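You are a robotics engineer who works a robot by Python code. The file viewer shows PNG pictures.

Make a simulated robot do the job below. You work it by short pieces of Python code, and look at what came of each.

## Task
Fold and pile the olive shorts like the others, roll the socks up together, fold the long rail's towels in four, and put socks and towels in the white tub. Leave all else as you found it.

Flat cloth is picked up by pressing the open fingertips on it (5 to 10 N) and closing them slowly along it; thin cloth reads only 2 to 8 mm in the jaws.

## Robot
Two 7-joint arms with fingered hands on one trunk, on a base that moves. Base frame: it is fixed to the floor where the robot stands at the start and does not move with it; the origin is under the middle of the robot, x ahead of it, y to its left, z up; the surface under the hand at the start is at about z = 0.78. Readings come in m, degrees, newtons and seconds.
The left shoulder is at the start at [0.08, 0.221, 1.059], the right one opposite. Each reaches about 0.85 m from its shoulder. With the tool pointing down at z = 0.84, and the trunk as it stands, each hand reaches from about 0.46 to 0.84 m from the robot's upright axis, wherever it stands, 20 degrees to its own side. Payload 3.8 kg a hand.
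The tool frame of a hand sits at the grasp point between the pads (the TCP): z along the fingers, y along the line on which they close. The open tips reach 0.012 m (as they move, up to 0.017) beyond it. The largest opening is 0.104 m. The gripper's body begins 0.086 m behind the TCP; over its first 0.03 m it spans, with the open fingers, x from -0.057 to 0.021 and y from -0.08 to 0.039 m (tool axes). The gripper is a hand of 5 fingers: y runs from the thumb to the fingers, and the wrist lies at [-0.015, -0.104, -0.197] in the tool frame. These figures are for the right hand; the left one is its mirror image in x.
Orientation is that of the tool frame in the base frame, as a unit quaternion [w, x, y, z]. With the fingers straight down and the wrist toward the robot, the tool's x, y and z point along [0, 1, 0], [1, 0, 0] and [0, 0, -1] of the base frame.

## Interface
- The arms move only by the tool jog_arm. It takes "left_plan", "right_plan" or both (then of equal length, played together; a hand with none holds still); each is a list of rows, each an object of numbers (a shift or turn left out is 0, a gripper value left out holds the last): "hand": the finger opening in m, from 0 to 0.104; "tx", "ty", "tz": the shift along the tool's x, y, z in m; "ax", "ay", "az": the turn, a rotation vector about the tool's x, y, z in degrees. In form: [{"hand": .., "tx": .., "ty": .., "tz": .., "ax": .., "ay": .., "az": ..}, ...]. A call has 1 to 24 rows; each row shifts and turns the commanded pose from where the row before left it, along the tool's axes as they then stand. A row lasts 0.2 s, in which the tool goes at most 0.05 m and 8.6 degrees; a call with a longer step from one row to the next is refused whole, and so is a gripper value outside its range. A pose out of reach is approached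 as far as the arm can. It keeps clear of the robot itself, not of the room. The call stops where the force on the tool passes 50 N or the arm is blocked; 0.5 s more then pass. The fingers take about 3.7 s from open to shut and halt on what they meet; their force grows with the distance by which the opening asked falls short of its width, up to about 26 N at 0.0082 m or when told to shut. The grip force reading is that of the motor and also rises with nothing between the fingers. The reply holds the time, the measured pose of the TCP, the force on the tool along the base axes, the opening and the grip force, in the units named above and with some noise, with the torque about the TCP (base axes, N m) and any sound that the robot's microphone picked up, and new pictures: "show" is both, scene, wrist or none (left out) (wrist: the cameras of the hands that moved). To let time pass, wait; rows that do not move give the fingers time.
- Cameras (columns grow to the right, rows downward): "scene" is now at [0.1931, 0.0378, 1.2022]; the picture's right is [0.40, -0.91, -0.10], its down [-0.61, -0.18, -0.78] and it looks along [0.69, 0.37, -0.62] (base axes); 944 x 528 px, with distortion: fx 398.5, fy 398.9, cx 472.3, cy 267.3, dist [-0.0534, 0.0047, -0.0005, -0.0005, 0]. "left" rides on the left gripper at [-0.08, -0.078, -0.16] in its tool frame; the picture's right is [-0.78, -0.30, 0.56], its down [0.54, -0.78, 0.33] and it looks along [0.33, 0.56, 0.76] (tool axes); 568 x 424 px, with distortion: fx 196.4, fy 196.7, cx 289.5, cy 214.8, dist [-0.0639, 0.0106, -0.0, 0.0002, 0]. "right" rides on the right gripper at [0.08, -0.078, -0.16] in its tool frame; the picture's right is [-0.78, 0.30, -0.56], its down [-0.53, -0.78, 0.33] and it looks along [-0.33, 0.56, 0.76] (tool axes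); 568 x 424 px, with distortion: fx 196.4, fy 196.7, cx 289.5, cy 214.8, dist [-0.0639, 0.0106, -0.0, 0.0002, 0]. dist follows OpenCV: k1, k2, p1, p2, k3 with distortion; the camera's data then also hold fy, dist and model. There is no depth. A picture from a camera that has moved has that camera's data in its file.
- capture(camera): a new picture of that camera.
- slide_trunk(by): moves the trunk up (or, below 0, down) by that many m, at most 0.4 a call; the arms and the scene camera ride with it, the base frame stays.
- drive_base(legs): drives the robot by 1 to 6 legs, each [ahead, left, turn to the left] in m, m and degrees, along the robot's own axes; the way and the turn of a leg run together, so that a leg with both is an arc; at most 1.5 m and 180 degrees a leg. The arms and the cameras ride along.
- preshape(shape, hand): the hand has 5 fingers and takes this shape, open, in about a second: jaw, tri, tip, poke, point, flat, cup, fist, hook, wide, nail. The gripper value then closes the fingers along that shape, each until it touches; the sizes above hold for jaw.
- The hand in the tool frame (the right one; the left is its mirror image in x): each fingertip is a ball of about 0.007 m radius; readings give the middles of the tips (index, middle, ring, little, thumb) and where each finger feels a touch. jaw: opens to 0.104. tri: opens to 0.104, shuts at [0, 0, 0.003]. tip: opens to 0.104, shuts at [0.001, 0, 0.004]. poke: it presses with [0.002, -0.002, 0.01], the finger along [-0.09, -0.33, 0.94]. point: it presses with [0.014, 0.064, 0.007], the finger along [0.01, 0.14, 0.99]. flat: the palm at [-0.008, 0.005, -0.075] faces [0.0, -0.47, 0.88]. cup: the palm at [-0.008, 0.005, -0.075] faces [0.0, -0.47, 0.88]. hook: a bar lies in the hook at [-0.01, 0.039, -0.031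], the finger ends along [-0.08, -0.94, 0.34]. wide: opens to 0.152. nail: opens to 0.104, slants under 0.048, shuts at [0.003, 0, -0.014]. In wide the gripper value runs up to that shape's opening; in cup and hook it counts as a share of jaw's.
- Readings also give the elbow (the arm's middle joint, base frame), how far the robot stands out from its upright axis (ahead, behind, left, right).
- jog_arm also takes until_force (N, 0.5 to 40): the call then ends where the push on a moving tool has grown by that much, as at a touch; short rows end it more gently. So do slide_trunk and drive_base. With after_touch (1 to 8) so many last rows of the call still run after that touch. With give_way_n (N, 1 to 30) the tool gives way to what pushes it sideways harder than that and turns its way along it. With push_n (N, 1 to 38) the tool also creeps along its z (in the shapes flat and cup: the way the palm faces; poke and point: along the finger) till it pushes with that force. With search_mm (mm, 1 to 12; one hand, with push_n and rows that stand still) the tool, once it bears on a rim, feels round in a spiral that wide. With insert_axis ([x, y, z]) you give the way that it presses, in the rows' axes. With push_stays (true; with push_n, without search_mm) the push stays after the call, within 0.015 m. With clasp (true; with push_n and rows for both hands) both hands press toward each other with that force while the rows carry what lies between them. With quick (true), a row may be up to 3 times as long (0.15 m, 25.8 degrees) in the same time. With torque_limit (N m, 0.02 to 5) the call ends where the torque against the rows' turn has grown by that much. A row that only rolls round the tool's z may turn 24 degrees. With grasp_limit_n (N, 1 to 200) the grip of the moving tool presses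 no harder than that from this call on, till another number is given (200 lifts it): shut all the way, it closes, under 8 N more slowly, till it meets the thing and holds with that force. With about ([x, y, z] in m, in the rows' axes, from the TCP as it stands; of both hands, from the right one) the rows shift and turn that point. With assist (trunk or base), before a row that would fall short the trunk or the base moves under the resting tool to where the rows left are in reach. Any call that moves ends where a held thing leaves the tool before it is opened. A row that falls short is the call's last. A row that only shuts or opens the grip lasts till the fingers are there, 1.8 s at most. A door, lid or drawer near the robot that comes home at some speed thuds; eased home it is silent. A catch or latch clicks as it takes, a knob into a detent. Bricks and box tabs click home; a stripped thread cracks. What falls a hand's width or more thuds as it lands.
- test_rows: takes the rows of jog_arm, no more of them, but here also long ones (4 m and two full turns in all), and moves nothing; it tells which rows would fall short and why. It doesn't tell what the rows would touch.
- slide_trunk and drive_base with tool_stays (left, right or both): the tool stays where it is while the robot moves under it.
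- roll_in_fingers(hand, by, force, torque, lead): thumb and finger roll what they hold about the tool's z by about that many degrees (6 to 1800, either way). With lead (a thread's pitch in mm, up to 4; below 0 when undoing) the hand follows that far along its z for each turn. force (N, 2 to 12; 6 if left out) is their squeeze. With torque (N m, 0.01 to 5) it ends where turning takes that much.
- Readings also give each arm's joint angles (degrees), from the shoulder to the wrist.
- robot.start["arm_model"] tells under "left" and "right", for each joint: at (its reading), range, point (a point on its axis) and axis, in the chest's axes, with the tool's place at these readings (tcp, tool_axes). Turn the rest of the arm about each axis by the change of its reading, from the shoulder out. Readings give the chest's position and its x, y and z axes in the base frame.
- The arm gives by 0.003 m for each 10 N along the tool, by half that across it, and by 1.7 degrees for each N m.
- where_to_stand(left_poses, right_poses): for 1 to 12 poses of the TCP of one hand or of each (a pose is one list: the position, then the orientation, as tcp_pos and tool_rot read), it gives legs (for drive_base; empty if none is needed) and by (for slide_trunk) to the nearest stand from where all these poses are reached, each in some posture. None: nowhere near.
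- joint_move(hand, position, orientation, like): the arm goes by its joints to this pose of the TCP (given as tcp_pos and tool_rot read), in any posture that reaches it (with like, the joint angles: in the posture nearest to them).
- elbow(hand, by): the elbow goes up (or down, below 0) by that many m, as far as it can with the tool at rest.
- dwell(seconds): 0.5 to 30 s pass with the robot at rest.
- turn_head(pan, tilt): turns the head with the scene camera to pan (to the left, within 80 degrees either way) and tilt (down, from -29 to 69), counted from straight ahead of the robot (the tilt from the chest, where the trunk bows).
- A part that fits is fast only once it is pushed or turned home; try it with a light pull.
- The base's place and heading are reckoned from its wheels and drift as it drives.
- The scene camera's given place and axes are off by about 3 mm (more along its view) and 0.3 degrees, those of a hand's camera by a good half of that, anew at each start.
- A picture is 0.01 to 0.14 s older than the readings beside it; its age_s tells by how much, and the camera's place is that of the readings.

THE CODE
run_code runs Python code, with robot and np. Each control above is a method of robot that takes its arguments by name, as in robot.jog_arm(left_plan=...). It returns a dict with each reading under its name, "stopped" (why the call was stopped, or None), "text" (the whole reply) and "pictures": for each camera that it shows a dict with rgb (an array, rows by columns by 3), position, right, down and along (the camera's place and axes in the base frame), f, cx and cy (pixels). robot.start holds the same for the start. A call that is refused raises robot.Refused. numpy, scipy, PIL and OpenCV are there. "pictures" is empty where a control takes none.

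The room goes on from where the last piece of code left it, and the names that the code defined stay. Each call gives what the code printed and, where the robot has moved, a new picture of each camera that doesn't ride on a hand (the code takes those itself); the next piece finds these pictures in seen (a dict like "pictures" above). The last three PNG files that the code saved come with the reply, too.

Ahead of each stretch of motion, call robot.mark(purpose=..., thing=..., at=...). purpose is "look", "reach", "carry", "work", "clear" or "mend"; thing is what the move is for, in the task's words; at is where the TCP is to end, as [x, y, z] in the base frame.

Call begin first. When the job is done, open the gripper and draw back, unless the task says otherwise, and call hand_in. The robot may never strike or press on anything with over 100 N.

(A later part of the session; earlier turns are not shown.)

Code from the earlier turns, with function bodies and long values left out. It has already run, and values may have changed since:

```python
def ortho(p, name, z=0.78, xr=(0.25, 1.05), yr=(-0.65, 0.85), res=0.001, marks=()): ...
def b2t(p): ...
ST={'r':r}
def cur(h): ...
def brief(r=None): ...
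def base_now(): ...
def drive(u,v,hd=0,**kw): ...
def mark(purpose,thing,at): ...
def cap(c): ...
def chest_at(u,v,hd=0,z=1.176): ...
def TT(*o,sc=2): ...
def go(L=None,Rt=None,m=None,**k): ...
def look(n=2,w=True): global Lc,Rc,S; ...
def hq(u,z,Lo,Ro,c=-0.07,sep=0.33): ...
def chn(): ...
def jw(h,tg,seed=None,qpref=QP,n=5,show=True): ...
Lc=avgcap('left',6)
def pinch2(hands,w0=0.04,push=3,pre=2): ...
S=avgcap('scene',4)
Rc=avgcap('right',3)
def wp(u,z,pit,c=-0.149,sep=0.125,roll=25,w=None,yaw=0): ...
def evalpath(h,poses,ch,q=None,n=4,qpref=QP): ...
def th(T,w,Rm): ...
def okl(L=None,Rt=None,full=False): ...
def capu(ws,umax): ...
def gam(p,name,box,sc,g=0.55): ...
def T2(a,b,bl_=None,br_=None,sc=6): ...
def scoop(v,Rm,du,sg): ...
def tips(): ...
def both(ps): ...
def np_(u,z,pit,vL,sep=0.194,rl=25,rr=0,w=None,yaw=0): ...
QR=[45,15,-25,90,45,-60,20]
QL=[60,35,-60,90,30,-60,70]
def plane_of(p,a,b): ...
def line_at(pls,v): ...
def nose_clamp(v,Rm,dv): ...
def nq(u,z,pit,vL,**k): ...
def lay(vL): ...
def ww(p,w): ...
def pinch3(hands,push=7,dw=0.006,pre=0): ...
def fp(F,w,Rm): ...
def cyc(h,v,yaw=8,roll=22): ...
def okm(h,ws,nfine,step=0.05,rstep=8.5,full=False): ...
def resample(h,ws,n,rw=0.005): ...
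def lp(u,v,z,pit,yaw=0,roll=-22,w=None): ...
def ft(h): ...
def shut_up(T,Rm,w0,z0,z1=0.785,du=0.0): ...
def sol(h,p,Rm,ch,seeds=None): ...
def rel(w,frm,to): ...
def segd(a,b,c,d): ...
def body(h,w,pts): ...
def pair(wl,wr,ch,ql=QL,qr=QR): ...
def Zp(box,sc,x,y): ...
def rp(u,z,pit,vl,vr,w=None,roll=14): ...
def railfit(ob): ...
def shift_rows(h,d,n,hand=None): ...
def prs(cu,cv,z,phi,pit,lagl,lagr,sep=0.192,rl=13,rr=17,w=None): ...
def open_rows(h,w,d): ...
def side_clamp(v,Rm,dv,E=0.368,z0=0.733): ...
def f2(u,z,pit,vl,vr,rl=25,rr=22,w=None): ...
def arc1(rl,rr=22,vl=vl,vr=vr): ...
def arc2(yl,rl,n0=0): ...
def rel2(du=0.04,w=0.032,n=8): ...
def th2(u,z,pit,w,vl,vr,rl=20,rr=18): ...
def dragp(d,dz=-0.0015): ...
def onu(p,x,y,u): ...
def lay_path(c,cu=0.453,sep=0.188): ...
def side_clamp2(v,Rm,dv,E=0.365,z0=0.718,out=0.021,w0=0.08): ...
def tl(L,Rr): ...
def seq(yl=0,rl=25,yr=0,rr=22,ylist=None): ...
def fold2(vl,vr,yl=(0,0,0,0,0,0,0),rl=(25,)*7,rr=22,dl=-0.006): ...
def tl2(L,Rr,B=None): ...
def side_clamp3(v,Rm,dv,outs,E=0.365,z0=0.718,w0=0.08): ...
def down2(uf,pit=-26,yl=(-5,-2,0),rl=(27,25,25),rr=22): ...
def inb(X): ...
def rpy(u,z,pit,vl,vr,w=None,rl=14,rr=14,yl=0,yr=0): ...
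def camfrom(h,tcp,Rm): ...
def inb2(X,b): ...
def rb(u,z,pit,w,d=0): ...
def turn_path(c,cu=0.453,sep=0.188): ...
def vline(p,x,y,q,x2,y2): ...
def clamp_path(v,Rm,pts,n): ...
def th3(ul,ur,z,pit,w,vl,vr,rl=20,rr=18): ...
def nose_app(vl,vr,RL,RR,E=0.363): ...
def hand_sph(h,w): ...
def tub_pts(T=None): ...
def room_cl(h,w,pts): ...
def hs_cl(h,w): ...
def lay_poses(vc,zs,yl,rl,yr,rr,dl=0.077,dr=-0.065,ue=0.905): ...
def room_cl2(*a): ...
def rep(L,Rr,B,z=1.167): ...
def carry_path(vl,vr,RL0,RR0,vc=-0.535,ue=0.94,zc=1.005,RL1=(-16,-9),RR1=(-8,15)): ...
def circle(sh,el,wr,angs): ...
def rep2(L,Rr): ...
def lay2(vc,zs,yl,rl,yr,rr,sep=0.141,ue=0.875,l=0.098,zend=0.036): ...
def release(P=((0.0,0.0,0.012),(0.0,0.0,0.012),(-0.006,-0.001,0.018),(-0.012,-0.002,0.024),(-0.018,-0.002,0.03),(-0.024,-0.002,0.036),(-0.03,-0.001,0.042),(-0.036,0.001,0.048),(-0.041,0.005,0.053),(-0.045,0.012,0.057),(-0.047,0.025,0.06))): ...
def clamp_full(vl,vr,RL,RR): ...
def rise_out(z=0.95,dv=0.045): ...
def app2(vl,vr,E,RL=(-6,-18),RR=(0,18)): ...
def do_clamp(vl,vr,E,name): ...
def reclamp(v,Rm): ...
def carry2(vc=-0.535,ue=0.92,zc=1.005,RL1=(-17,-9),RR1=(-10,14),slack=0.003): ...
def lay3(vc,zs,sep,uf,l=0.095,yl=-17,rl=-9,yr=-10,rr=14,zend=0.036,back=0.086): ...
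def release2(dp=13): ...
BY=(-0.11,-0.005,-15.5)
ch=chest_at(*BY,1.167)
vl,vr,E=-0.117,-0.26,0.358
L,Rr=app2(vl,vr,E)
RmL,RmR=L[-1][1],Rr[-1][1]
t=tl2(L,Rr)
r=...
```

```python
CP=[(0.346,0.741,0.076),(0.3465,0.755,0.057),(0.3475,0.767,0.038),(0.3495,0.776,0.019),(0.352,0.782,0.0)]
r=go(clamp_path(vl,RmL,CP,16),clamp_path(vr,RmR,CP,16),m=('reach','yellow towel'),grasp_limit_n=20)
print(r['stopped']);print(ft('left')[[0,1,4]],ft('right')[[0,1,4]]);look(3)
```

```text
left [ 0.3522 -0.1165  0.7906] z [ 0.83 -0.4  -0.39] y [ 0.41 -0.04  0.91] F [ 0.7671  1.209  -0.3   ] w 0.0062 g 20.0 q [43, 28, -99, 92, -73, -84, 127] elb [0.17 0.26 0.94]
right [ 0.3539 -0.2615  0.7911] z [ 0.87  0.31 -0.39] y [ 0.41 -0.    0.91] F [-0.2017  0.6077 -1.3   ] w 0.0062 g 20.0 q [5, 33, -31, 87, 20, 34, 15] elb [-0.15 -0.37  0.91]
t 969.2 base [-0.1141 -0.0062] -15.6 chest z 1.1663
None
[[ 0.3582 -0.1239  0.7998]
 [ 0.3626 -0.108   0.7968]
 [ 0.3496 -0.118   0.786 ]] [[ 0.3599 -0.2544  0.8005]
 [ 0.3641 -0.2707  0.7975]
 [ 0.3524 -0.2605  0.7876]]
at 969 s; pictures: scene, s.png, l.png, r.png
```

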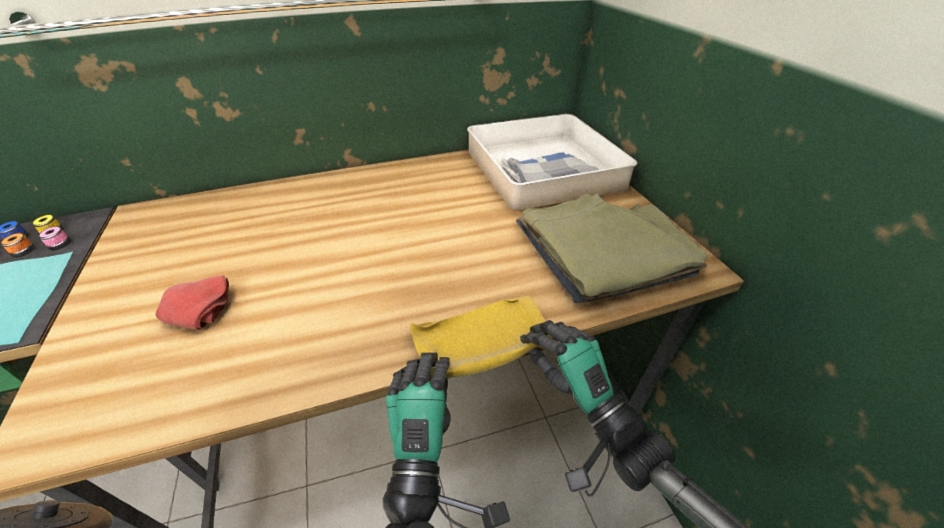

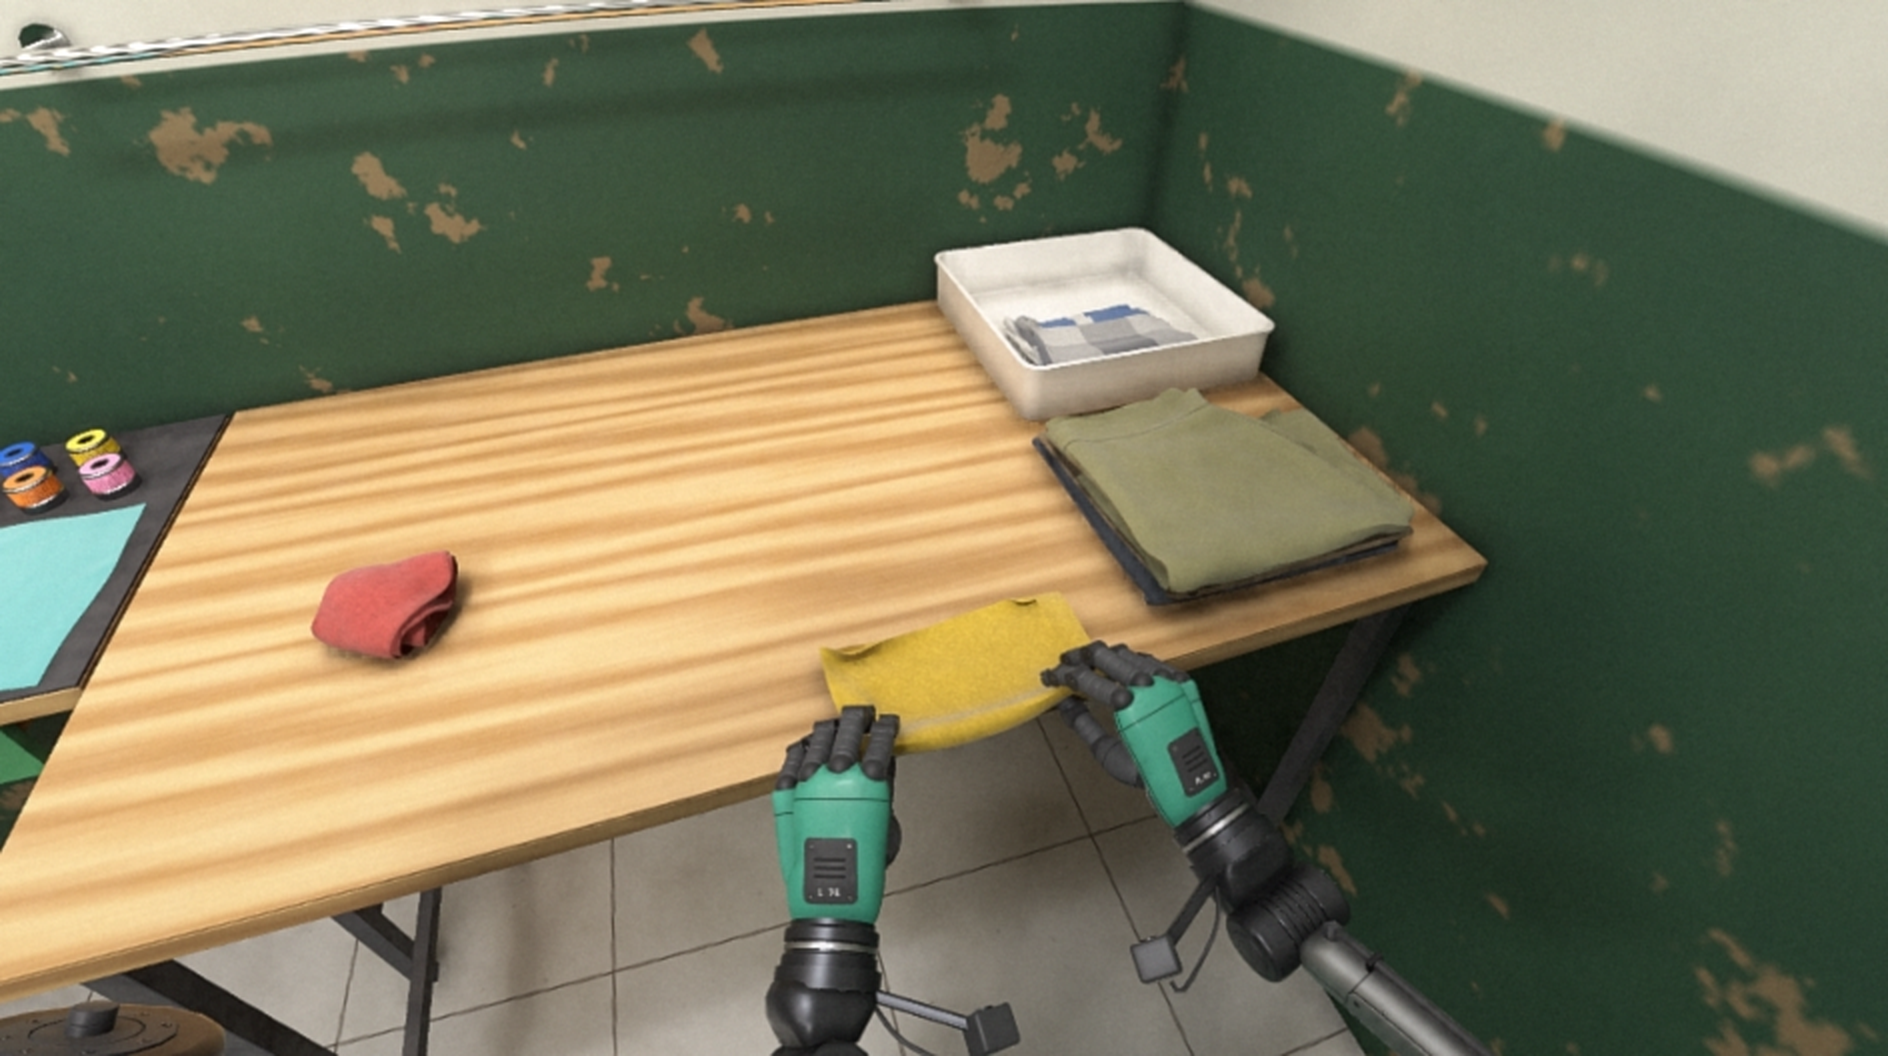

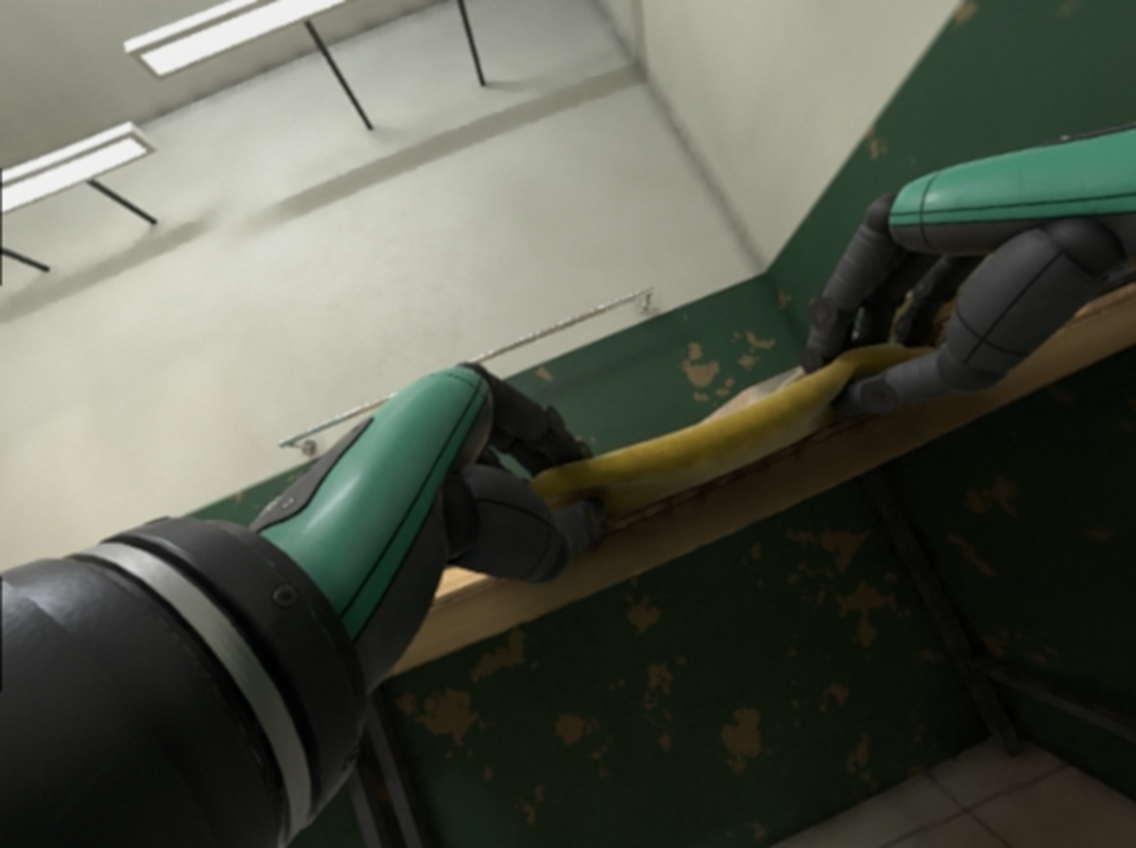

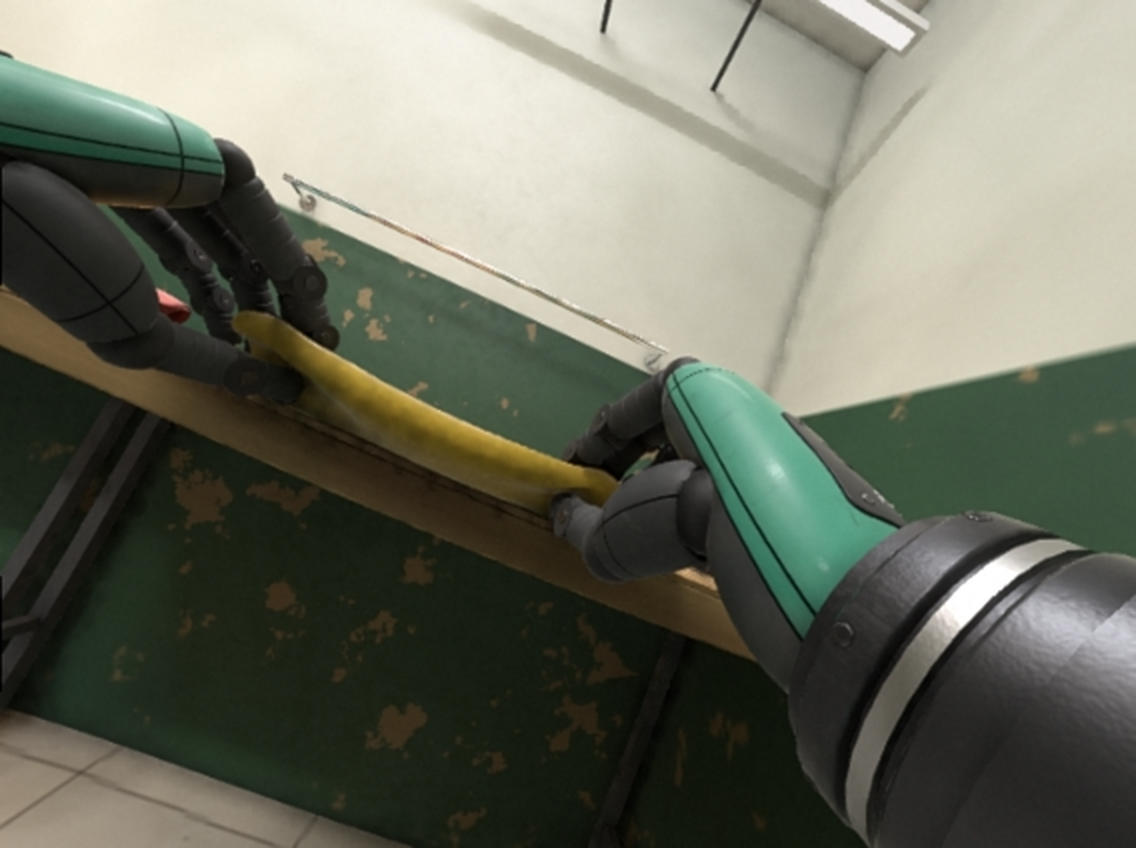

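```python
BT=(0.182,-0.25,-11)
L,Rr=carry2(ue=0.915)
print([np.round(w[0],3).tolist() for w in Rr])
t=tl2(L,Rr);print(t)
if 'every row' in t and 'short' not in t:
    r=go(L,Rr,m=('carry','yellow towel'),step=0.022,rstep=4);print(r['stopped'])
    for h in('left','right'): print(h,rel((b2t(r[h+'_elbow']),np.eye(3)),base_now(),BT)[0])
    look(3)
```

```text
[[0.357, -0.26, 0.825], [0.368, -0.26, 0.87], [0.389, -0.265, 0.915], [0.424, -0.292, 0.962], [0.502, -0.353, 0.995], [0.588, -0.42, 1.005]]
every row is in reach
left [ 0.5992 -0.2776  1.0044] z [ 0.57 -0.4  -0.72] y [ 0.68 -0.27  0.69] F [ 0.4998  0.7747 -0.1   ] w 0.0053 g 19.9 q [81, 8, -79, 60, -4, -39, 86] elb [0.27 0.13 1.08]
right [ 0.5882 -0.4198  1.0034] z [ 0.7   0.07 -0.71] y [ 0.71 -0.19  0.68] F [-0.1426  0.4792 -1.5   ] w 0.0045 g 19.9 q [55, 22, -22, 67, 36, -26, 7] elb [ 0.06 -0.39  1.  ]
t 974.8 base [-0.1141 -0.0062] -15.6 chest z 1.1656
None
left [ 0.5496 -0.0828  1.0847]
right [ 0.3827 -0.6145  0.996 ]
at 976 s; pictures: scene, s.png, l.png, r.png
```

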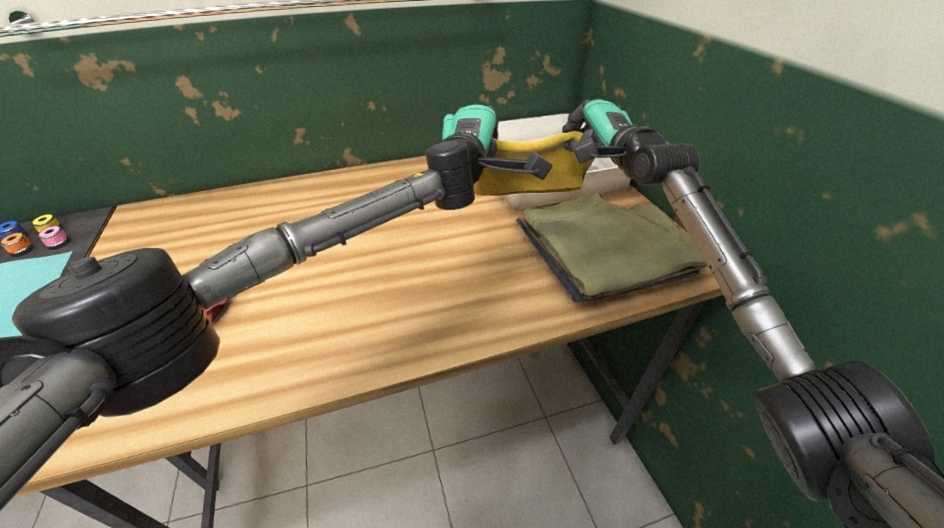

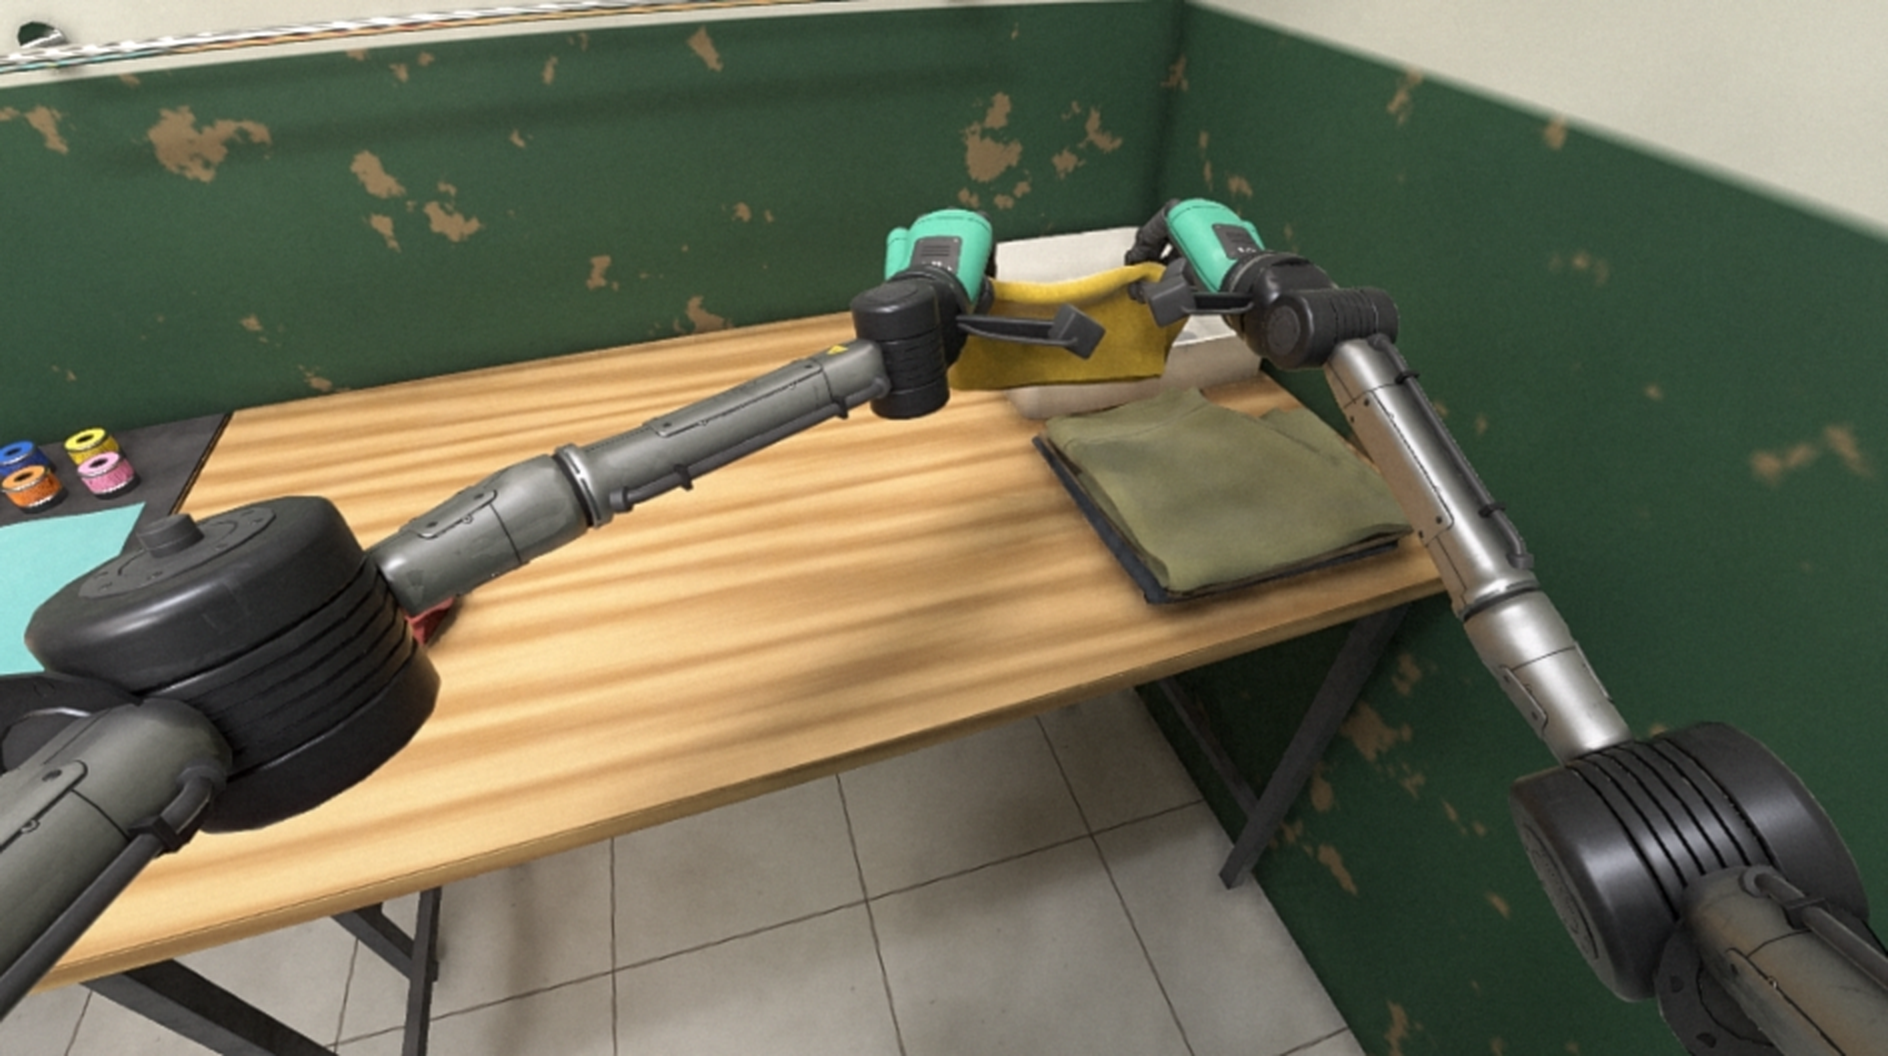

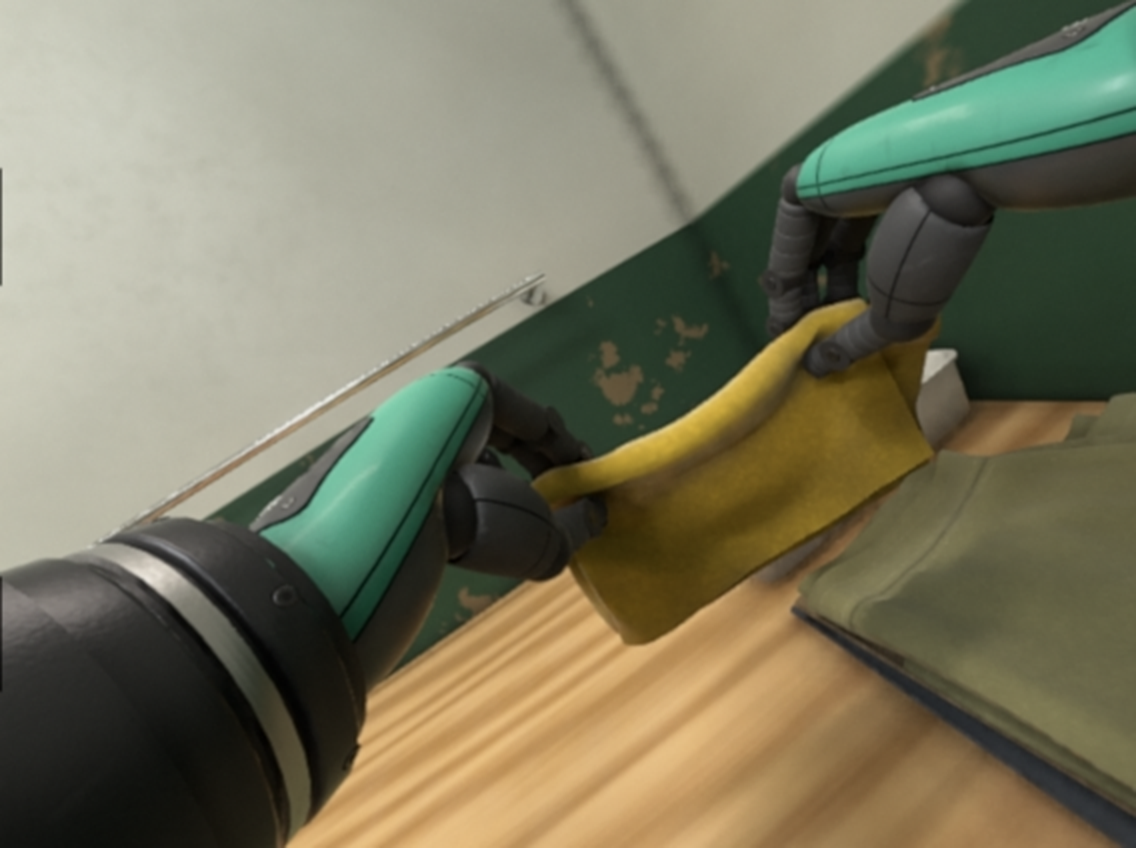

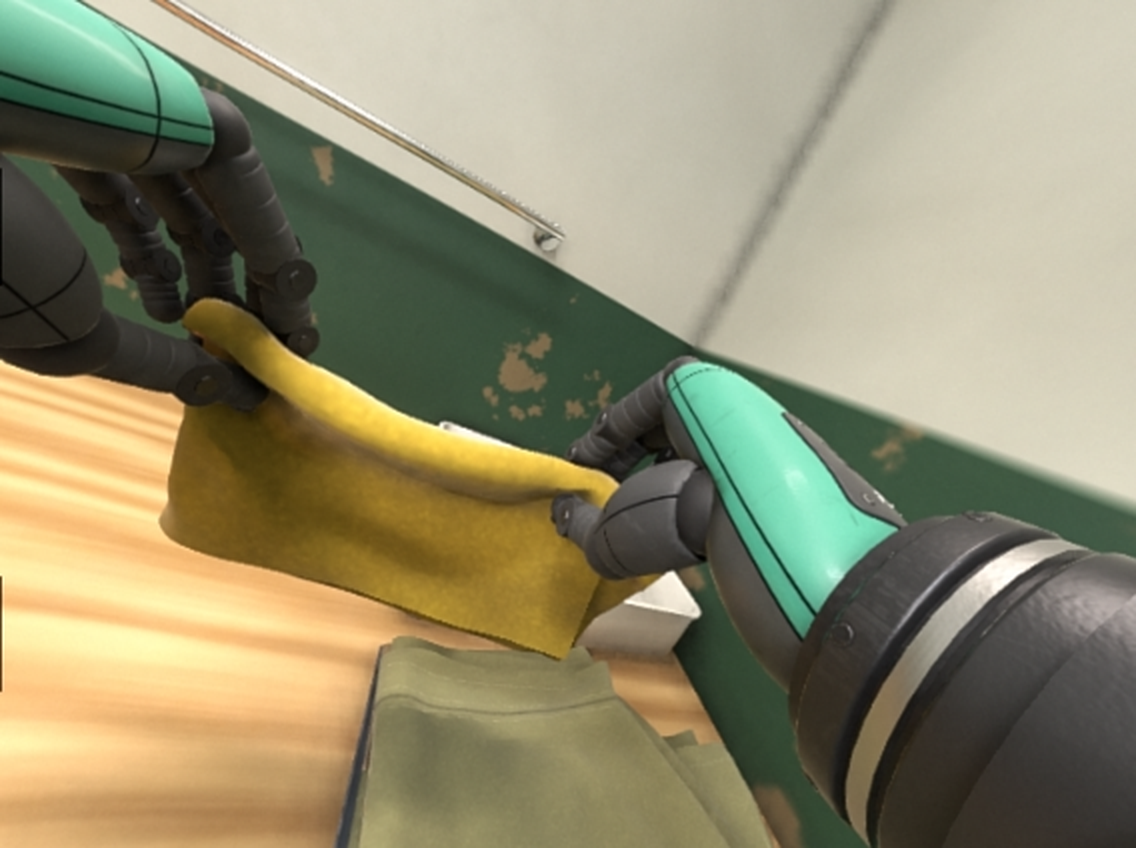

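```python
print('pinch',cur('left')[0],cur('right')[0])
TT((Lc,632,644),(Rc,170,535));TT((Lc,934,456),(Rc,562,660));TT((Lc,940,325),(Rc,662,574))
mark('carry','yellow towel',(0.915,-0.535,1.005))
r=drive(*BT);print(r['stopped']);brief();look(4)
```

```text
pinch [ 0.5992 -0.2776  1.0044] [ 0.5882 -0.4198  1.0034]
   [ 0.6112 -0.2569  0.9117] [[1.4, 1.6], [0.9, -2.5]]
   [ 0.5763 -0.4571  0.914 ] [[-0.1, -0.0], [-0.0, 0.1]]
   [ 0.5612 -0.4699  0.9903] [[-2.3, -1.8], [-0.5, 2.9]]
None
left [ 0.9132 -0.4663  1.0048] z [ 0.6  -0.35 -0.72] y [ 0.69 -0.21  0.69] F [ 0.663   0.9276 -0.1   ] w 0.0053 g 20.4 q [81, 8, -79, 60, -4, -39, 86] elb [ 0.55 -0.09  1.09]
right [ 0.9132 -0.6092  1.0044] z [ 0.69  0.12 -0.71] y [ 0.72 -0.13  0.68] F [-0.212   0.2917 -1.2   ] w 0.0045 g 20.1 q [55, 22, -22, 67, 36, -27, 7] elb [ 0.38 -0.62  1.  ]
t 979.6 base [ 0.1802 -0.2466] -11.5 chest z 1.1656
at 980 s; pictures: scene, s.png, l.png, r.png
```

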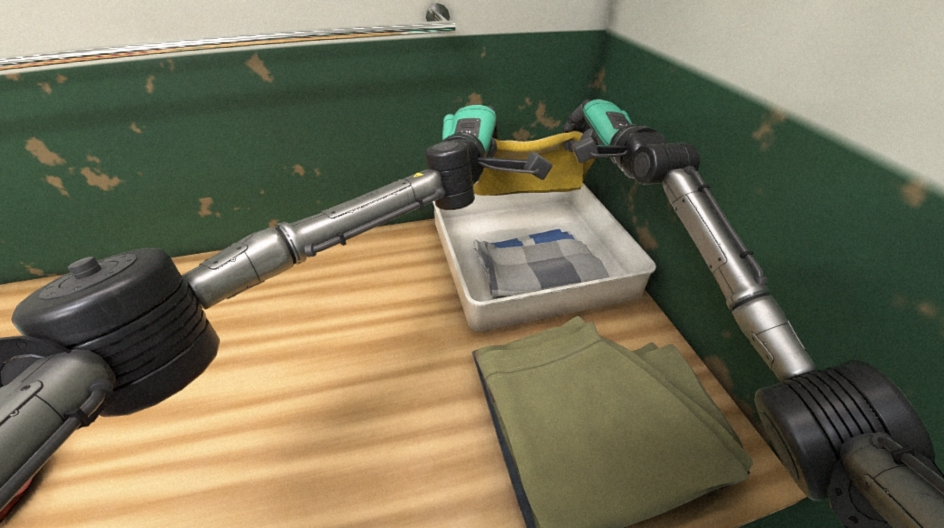

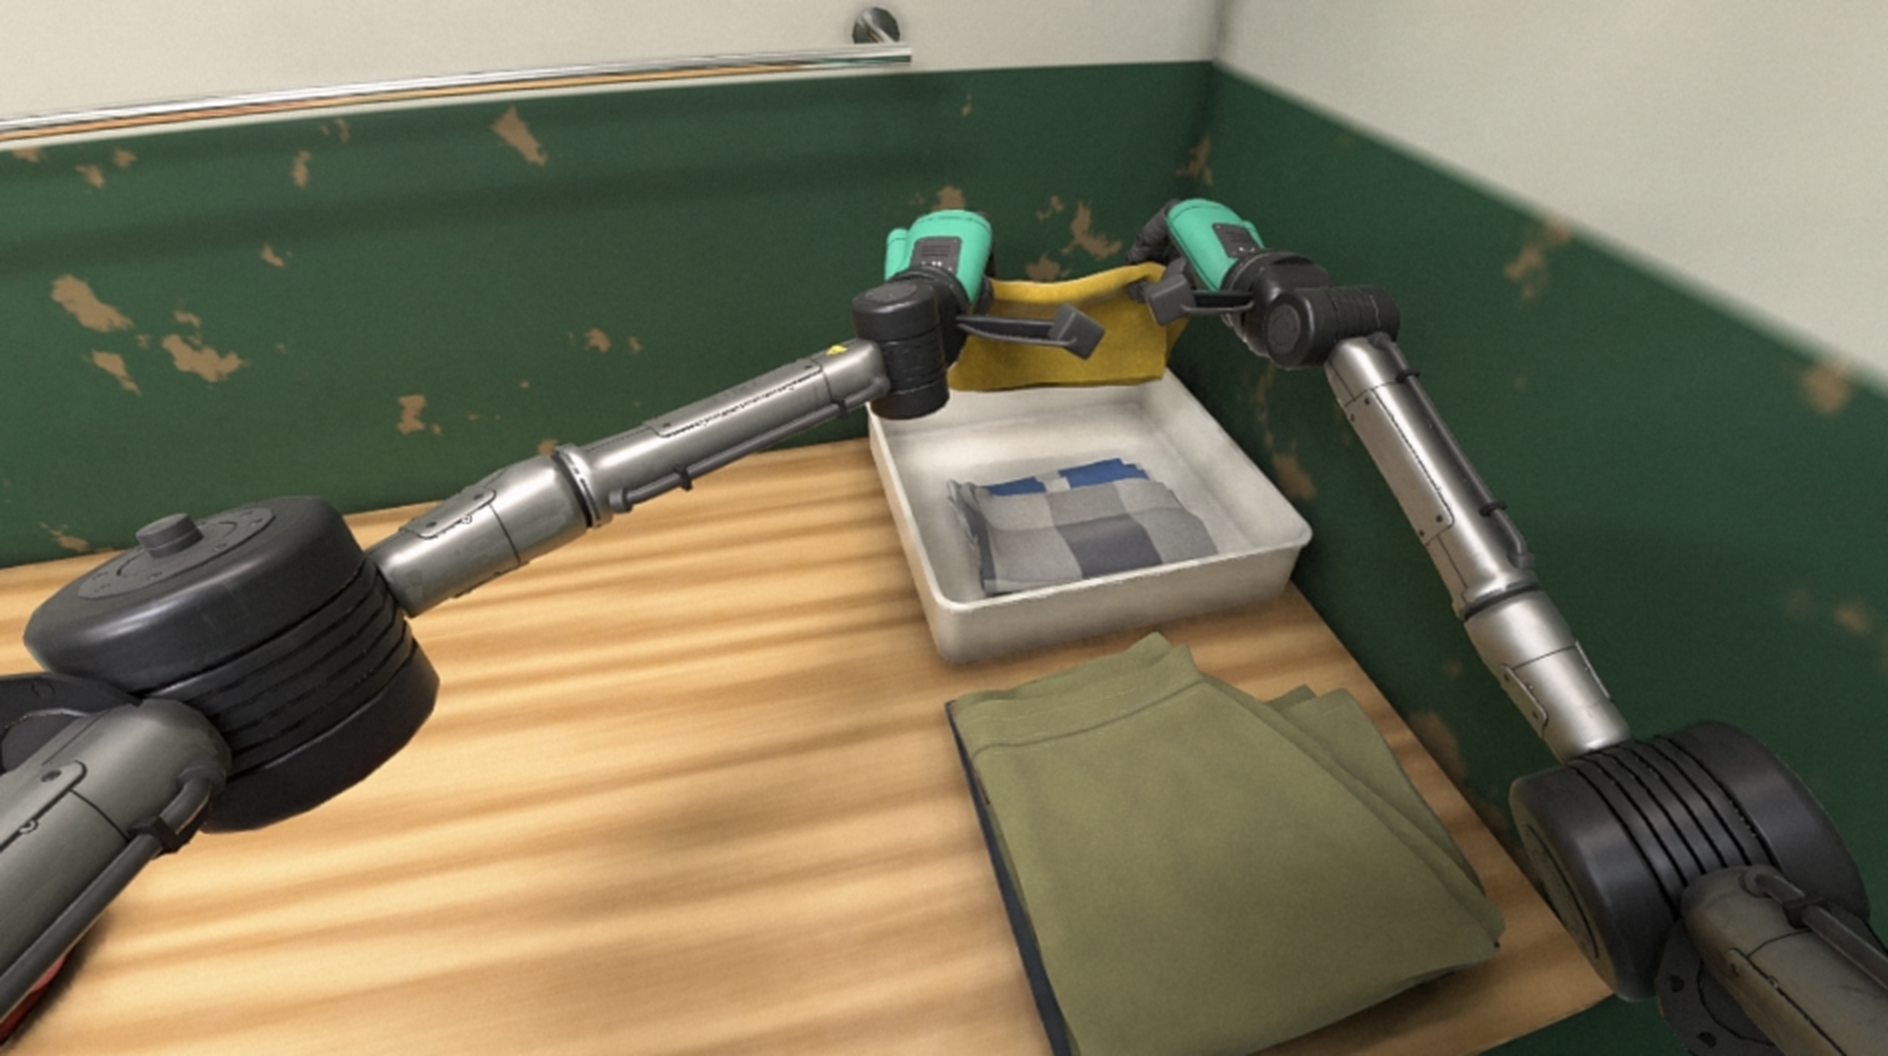

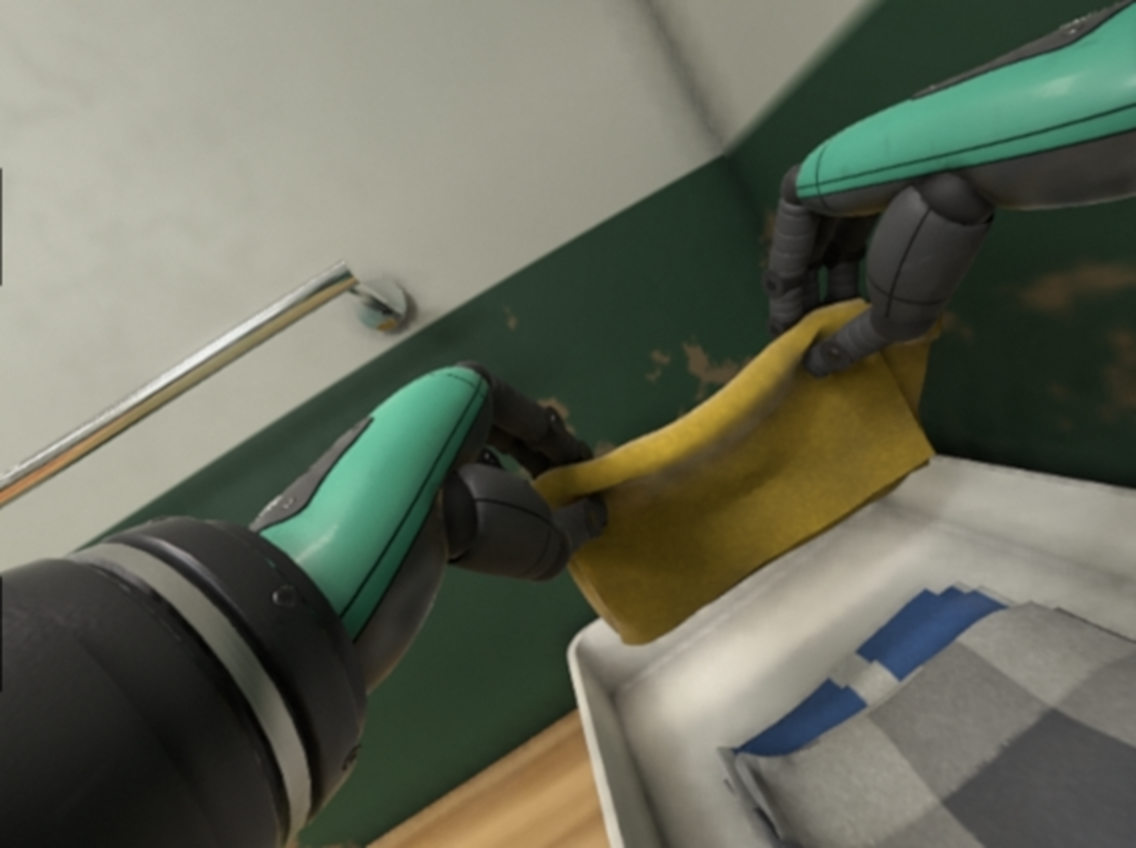

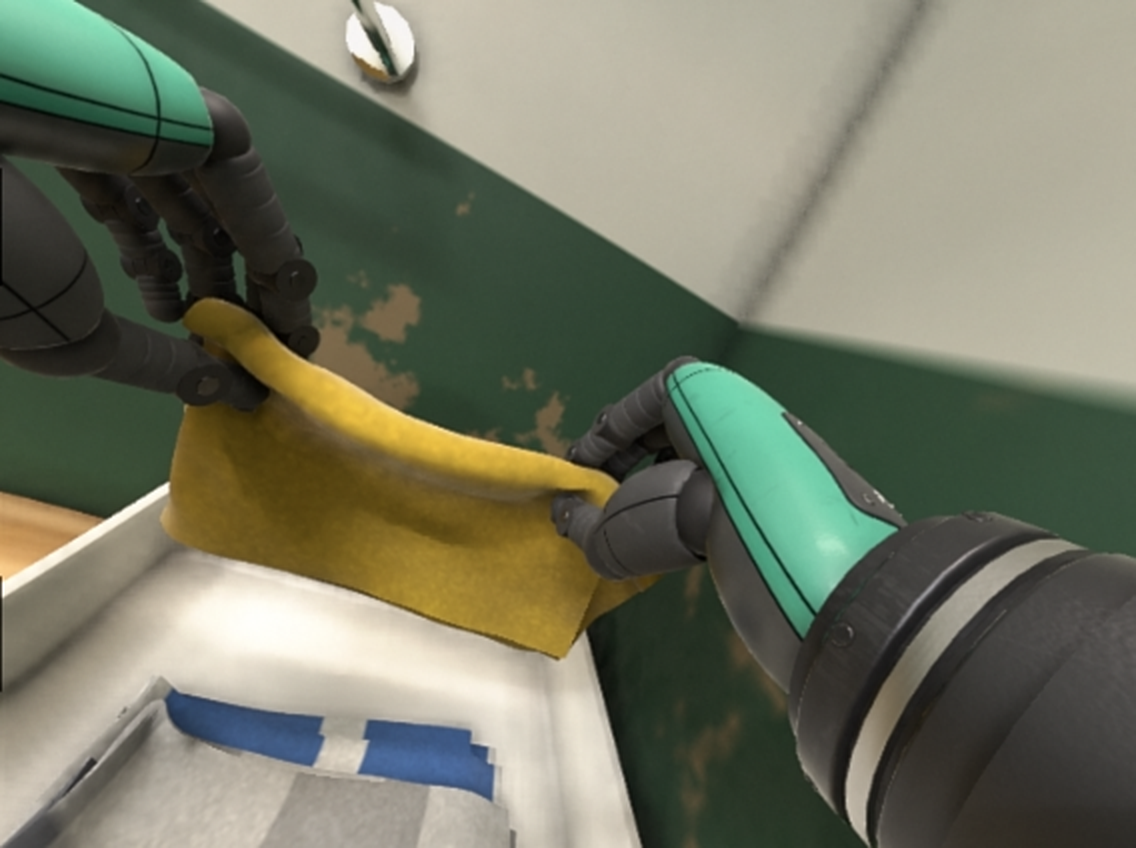

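```python
TT((S,1214,60),(Lc,724,152),(Rc,740,322));TT((Lc,738,755),(Rc,165,700));TT((Lc,868,712),(Rc,300,775))
LL,LR=lay3(-0.541,0.805,0.143,0.914,back=0.085,zend=0.037)
rep2(LL,LR)
r=go(LL,LR,m=('carry','yellow towel'),step=0.012,rstep=3);print(r['stopped']);look(3)
```

```text
[ 1.0673 -0.7319  1.1456] [[-0.2, 0.1], [-0.4, -0.3], [0.2, 0.5]]
   [ 0.9182 -0.4607  0.8048] [[0.2, 0.2], [0.1, -0.3]]
   [ 0.897  -0.5406  0.798 ] [[0.7, 0.6], [0.2, -1.0]]
[ 0.914 -0.47   0.955] e 0.0000 cl 0.025 (0.101, 0.116, 0.132) (0.108, 0.049, 0.086) sw 0.58 0.56 [ 77   6 -80  55 -12 -36  92] [ 53  23 -26  62  42 -19   3] [ 0.37 -0.61  0.99]
[ 0.916 -0.47   0.904] e 0.0000 cl 0.025 (0.06, 0.113, 0.088) (0.065, 0.048, 0.077) sw 0.59 0.58 [ 73   2 -80  47 -20 -32  99] [ 54  23 -33  55  50 -11  -1] [ 0.38 -0.61  0.99]
[ 0.89  -0.47   0.893] e 0.0000 cl 0.024 (0.054, 0.137, 0.082) (0.057, 0.048, 0.075) sw 0.58 0.56 [ 72   5 -81  56 -14 -37  94] [ 47  24 -26  64  42 -18   3] [ 0.35 -0.62  0.97]
[ 0.866 -0.47   0.878] e 0.0000 cl 0.024 (0.044, 0.157, 0.079) (0.048, 0.047, 0.069) sw 0.56 0.54 [ 71   7 -82  61  -8 -41  90] [ 43  25 -24  70  39 -24   7] [ 0.34 -0.62  0.96]
[ 0.844 -0.47   0.859] e 0.0000 cl 0.023 (0.035, 0.174, 0.068) (0.037, 0.045, 0.059) sw 0.56 0.53 [ 71   8 -83  64  -1 -44  87] [ 40  27 -23  74  38 -29   9] [ 0.32 -0.63  0.95]
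[ 0.829 -0.47   0.842] e 0.0000 cl 0.022 (0.03, 0.183, 0.063) (0.026, 0.043, 0.048) sw 0.56 0.53 [ 71   7 -84  64   7 -46  82] [ 40  28 -23  74  39 -35  11] [ 0.32 -0.63  0.95]
left [ 0.8307 -0.4706  0.843 ] z [ 0.34 -0.26 -0.9 ] y [ 0.88 -0.27  0.4 ] F [0.618  0.5177 0.1   ] w 0.005 g 19.7 q [71, 7, -82, 63, 8, -45, 80] elb [ 0.53 -0.09  1.03]
right [ 0.8299 -0.6128  0.8412] z [ 0.43  0.17 -0.89] y [ 0.9  -0.16  0.41] F [-0.4343  0.2673 -0.8   ] w 0.0045 g 20.1 q [40, 27, -22, 74, 38, -35, 11] elb [ 0.32 -0.63  0.95]
t 985.2 base [ 0.1802 -0.2465] -11.5 chest z 1.1656
None
at 985 s; pictures: scene, s.png, l.png, r.png
```

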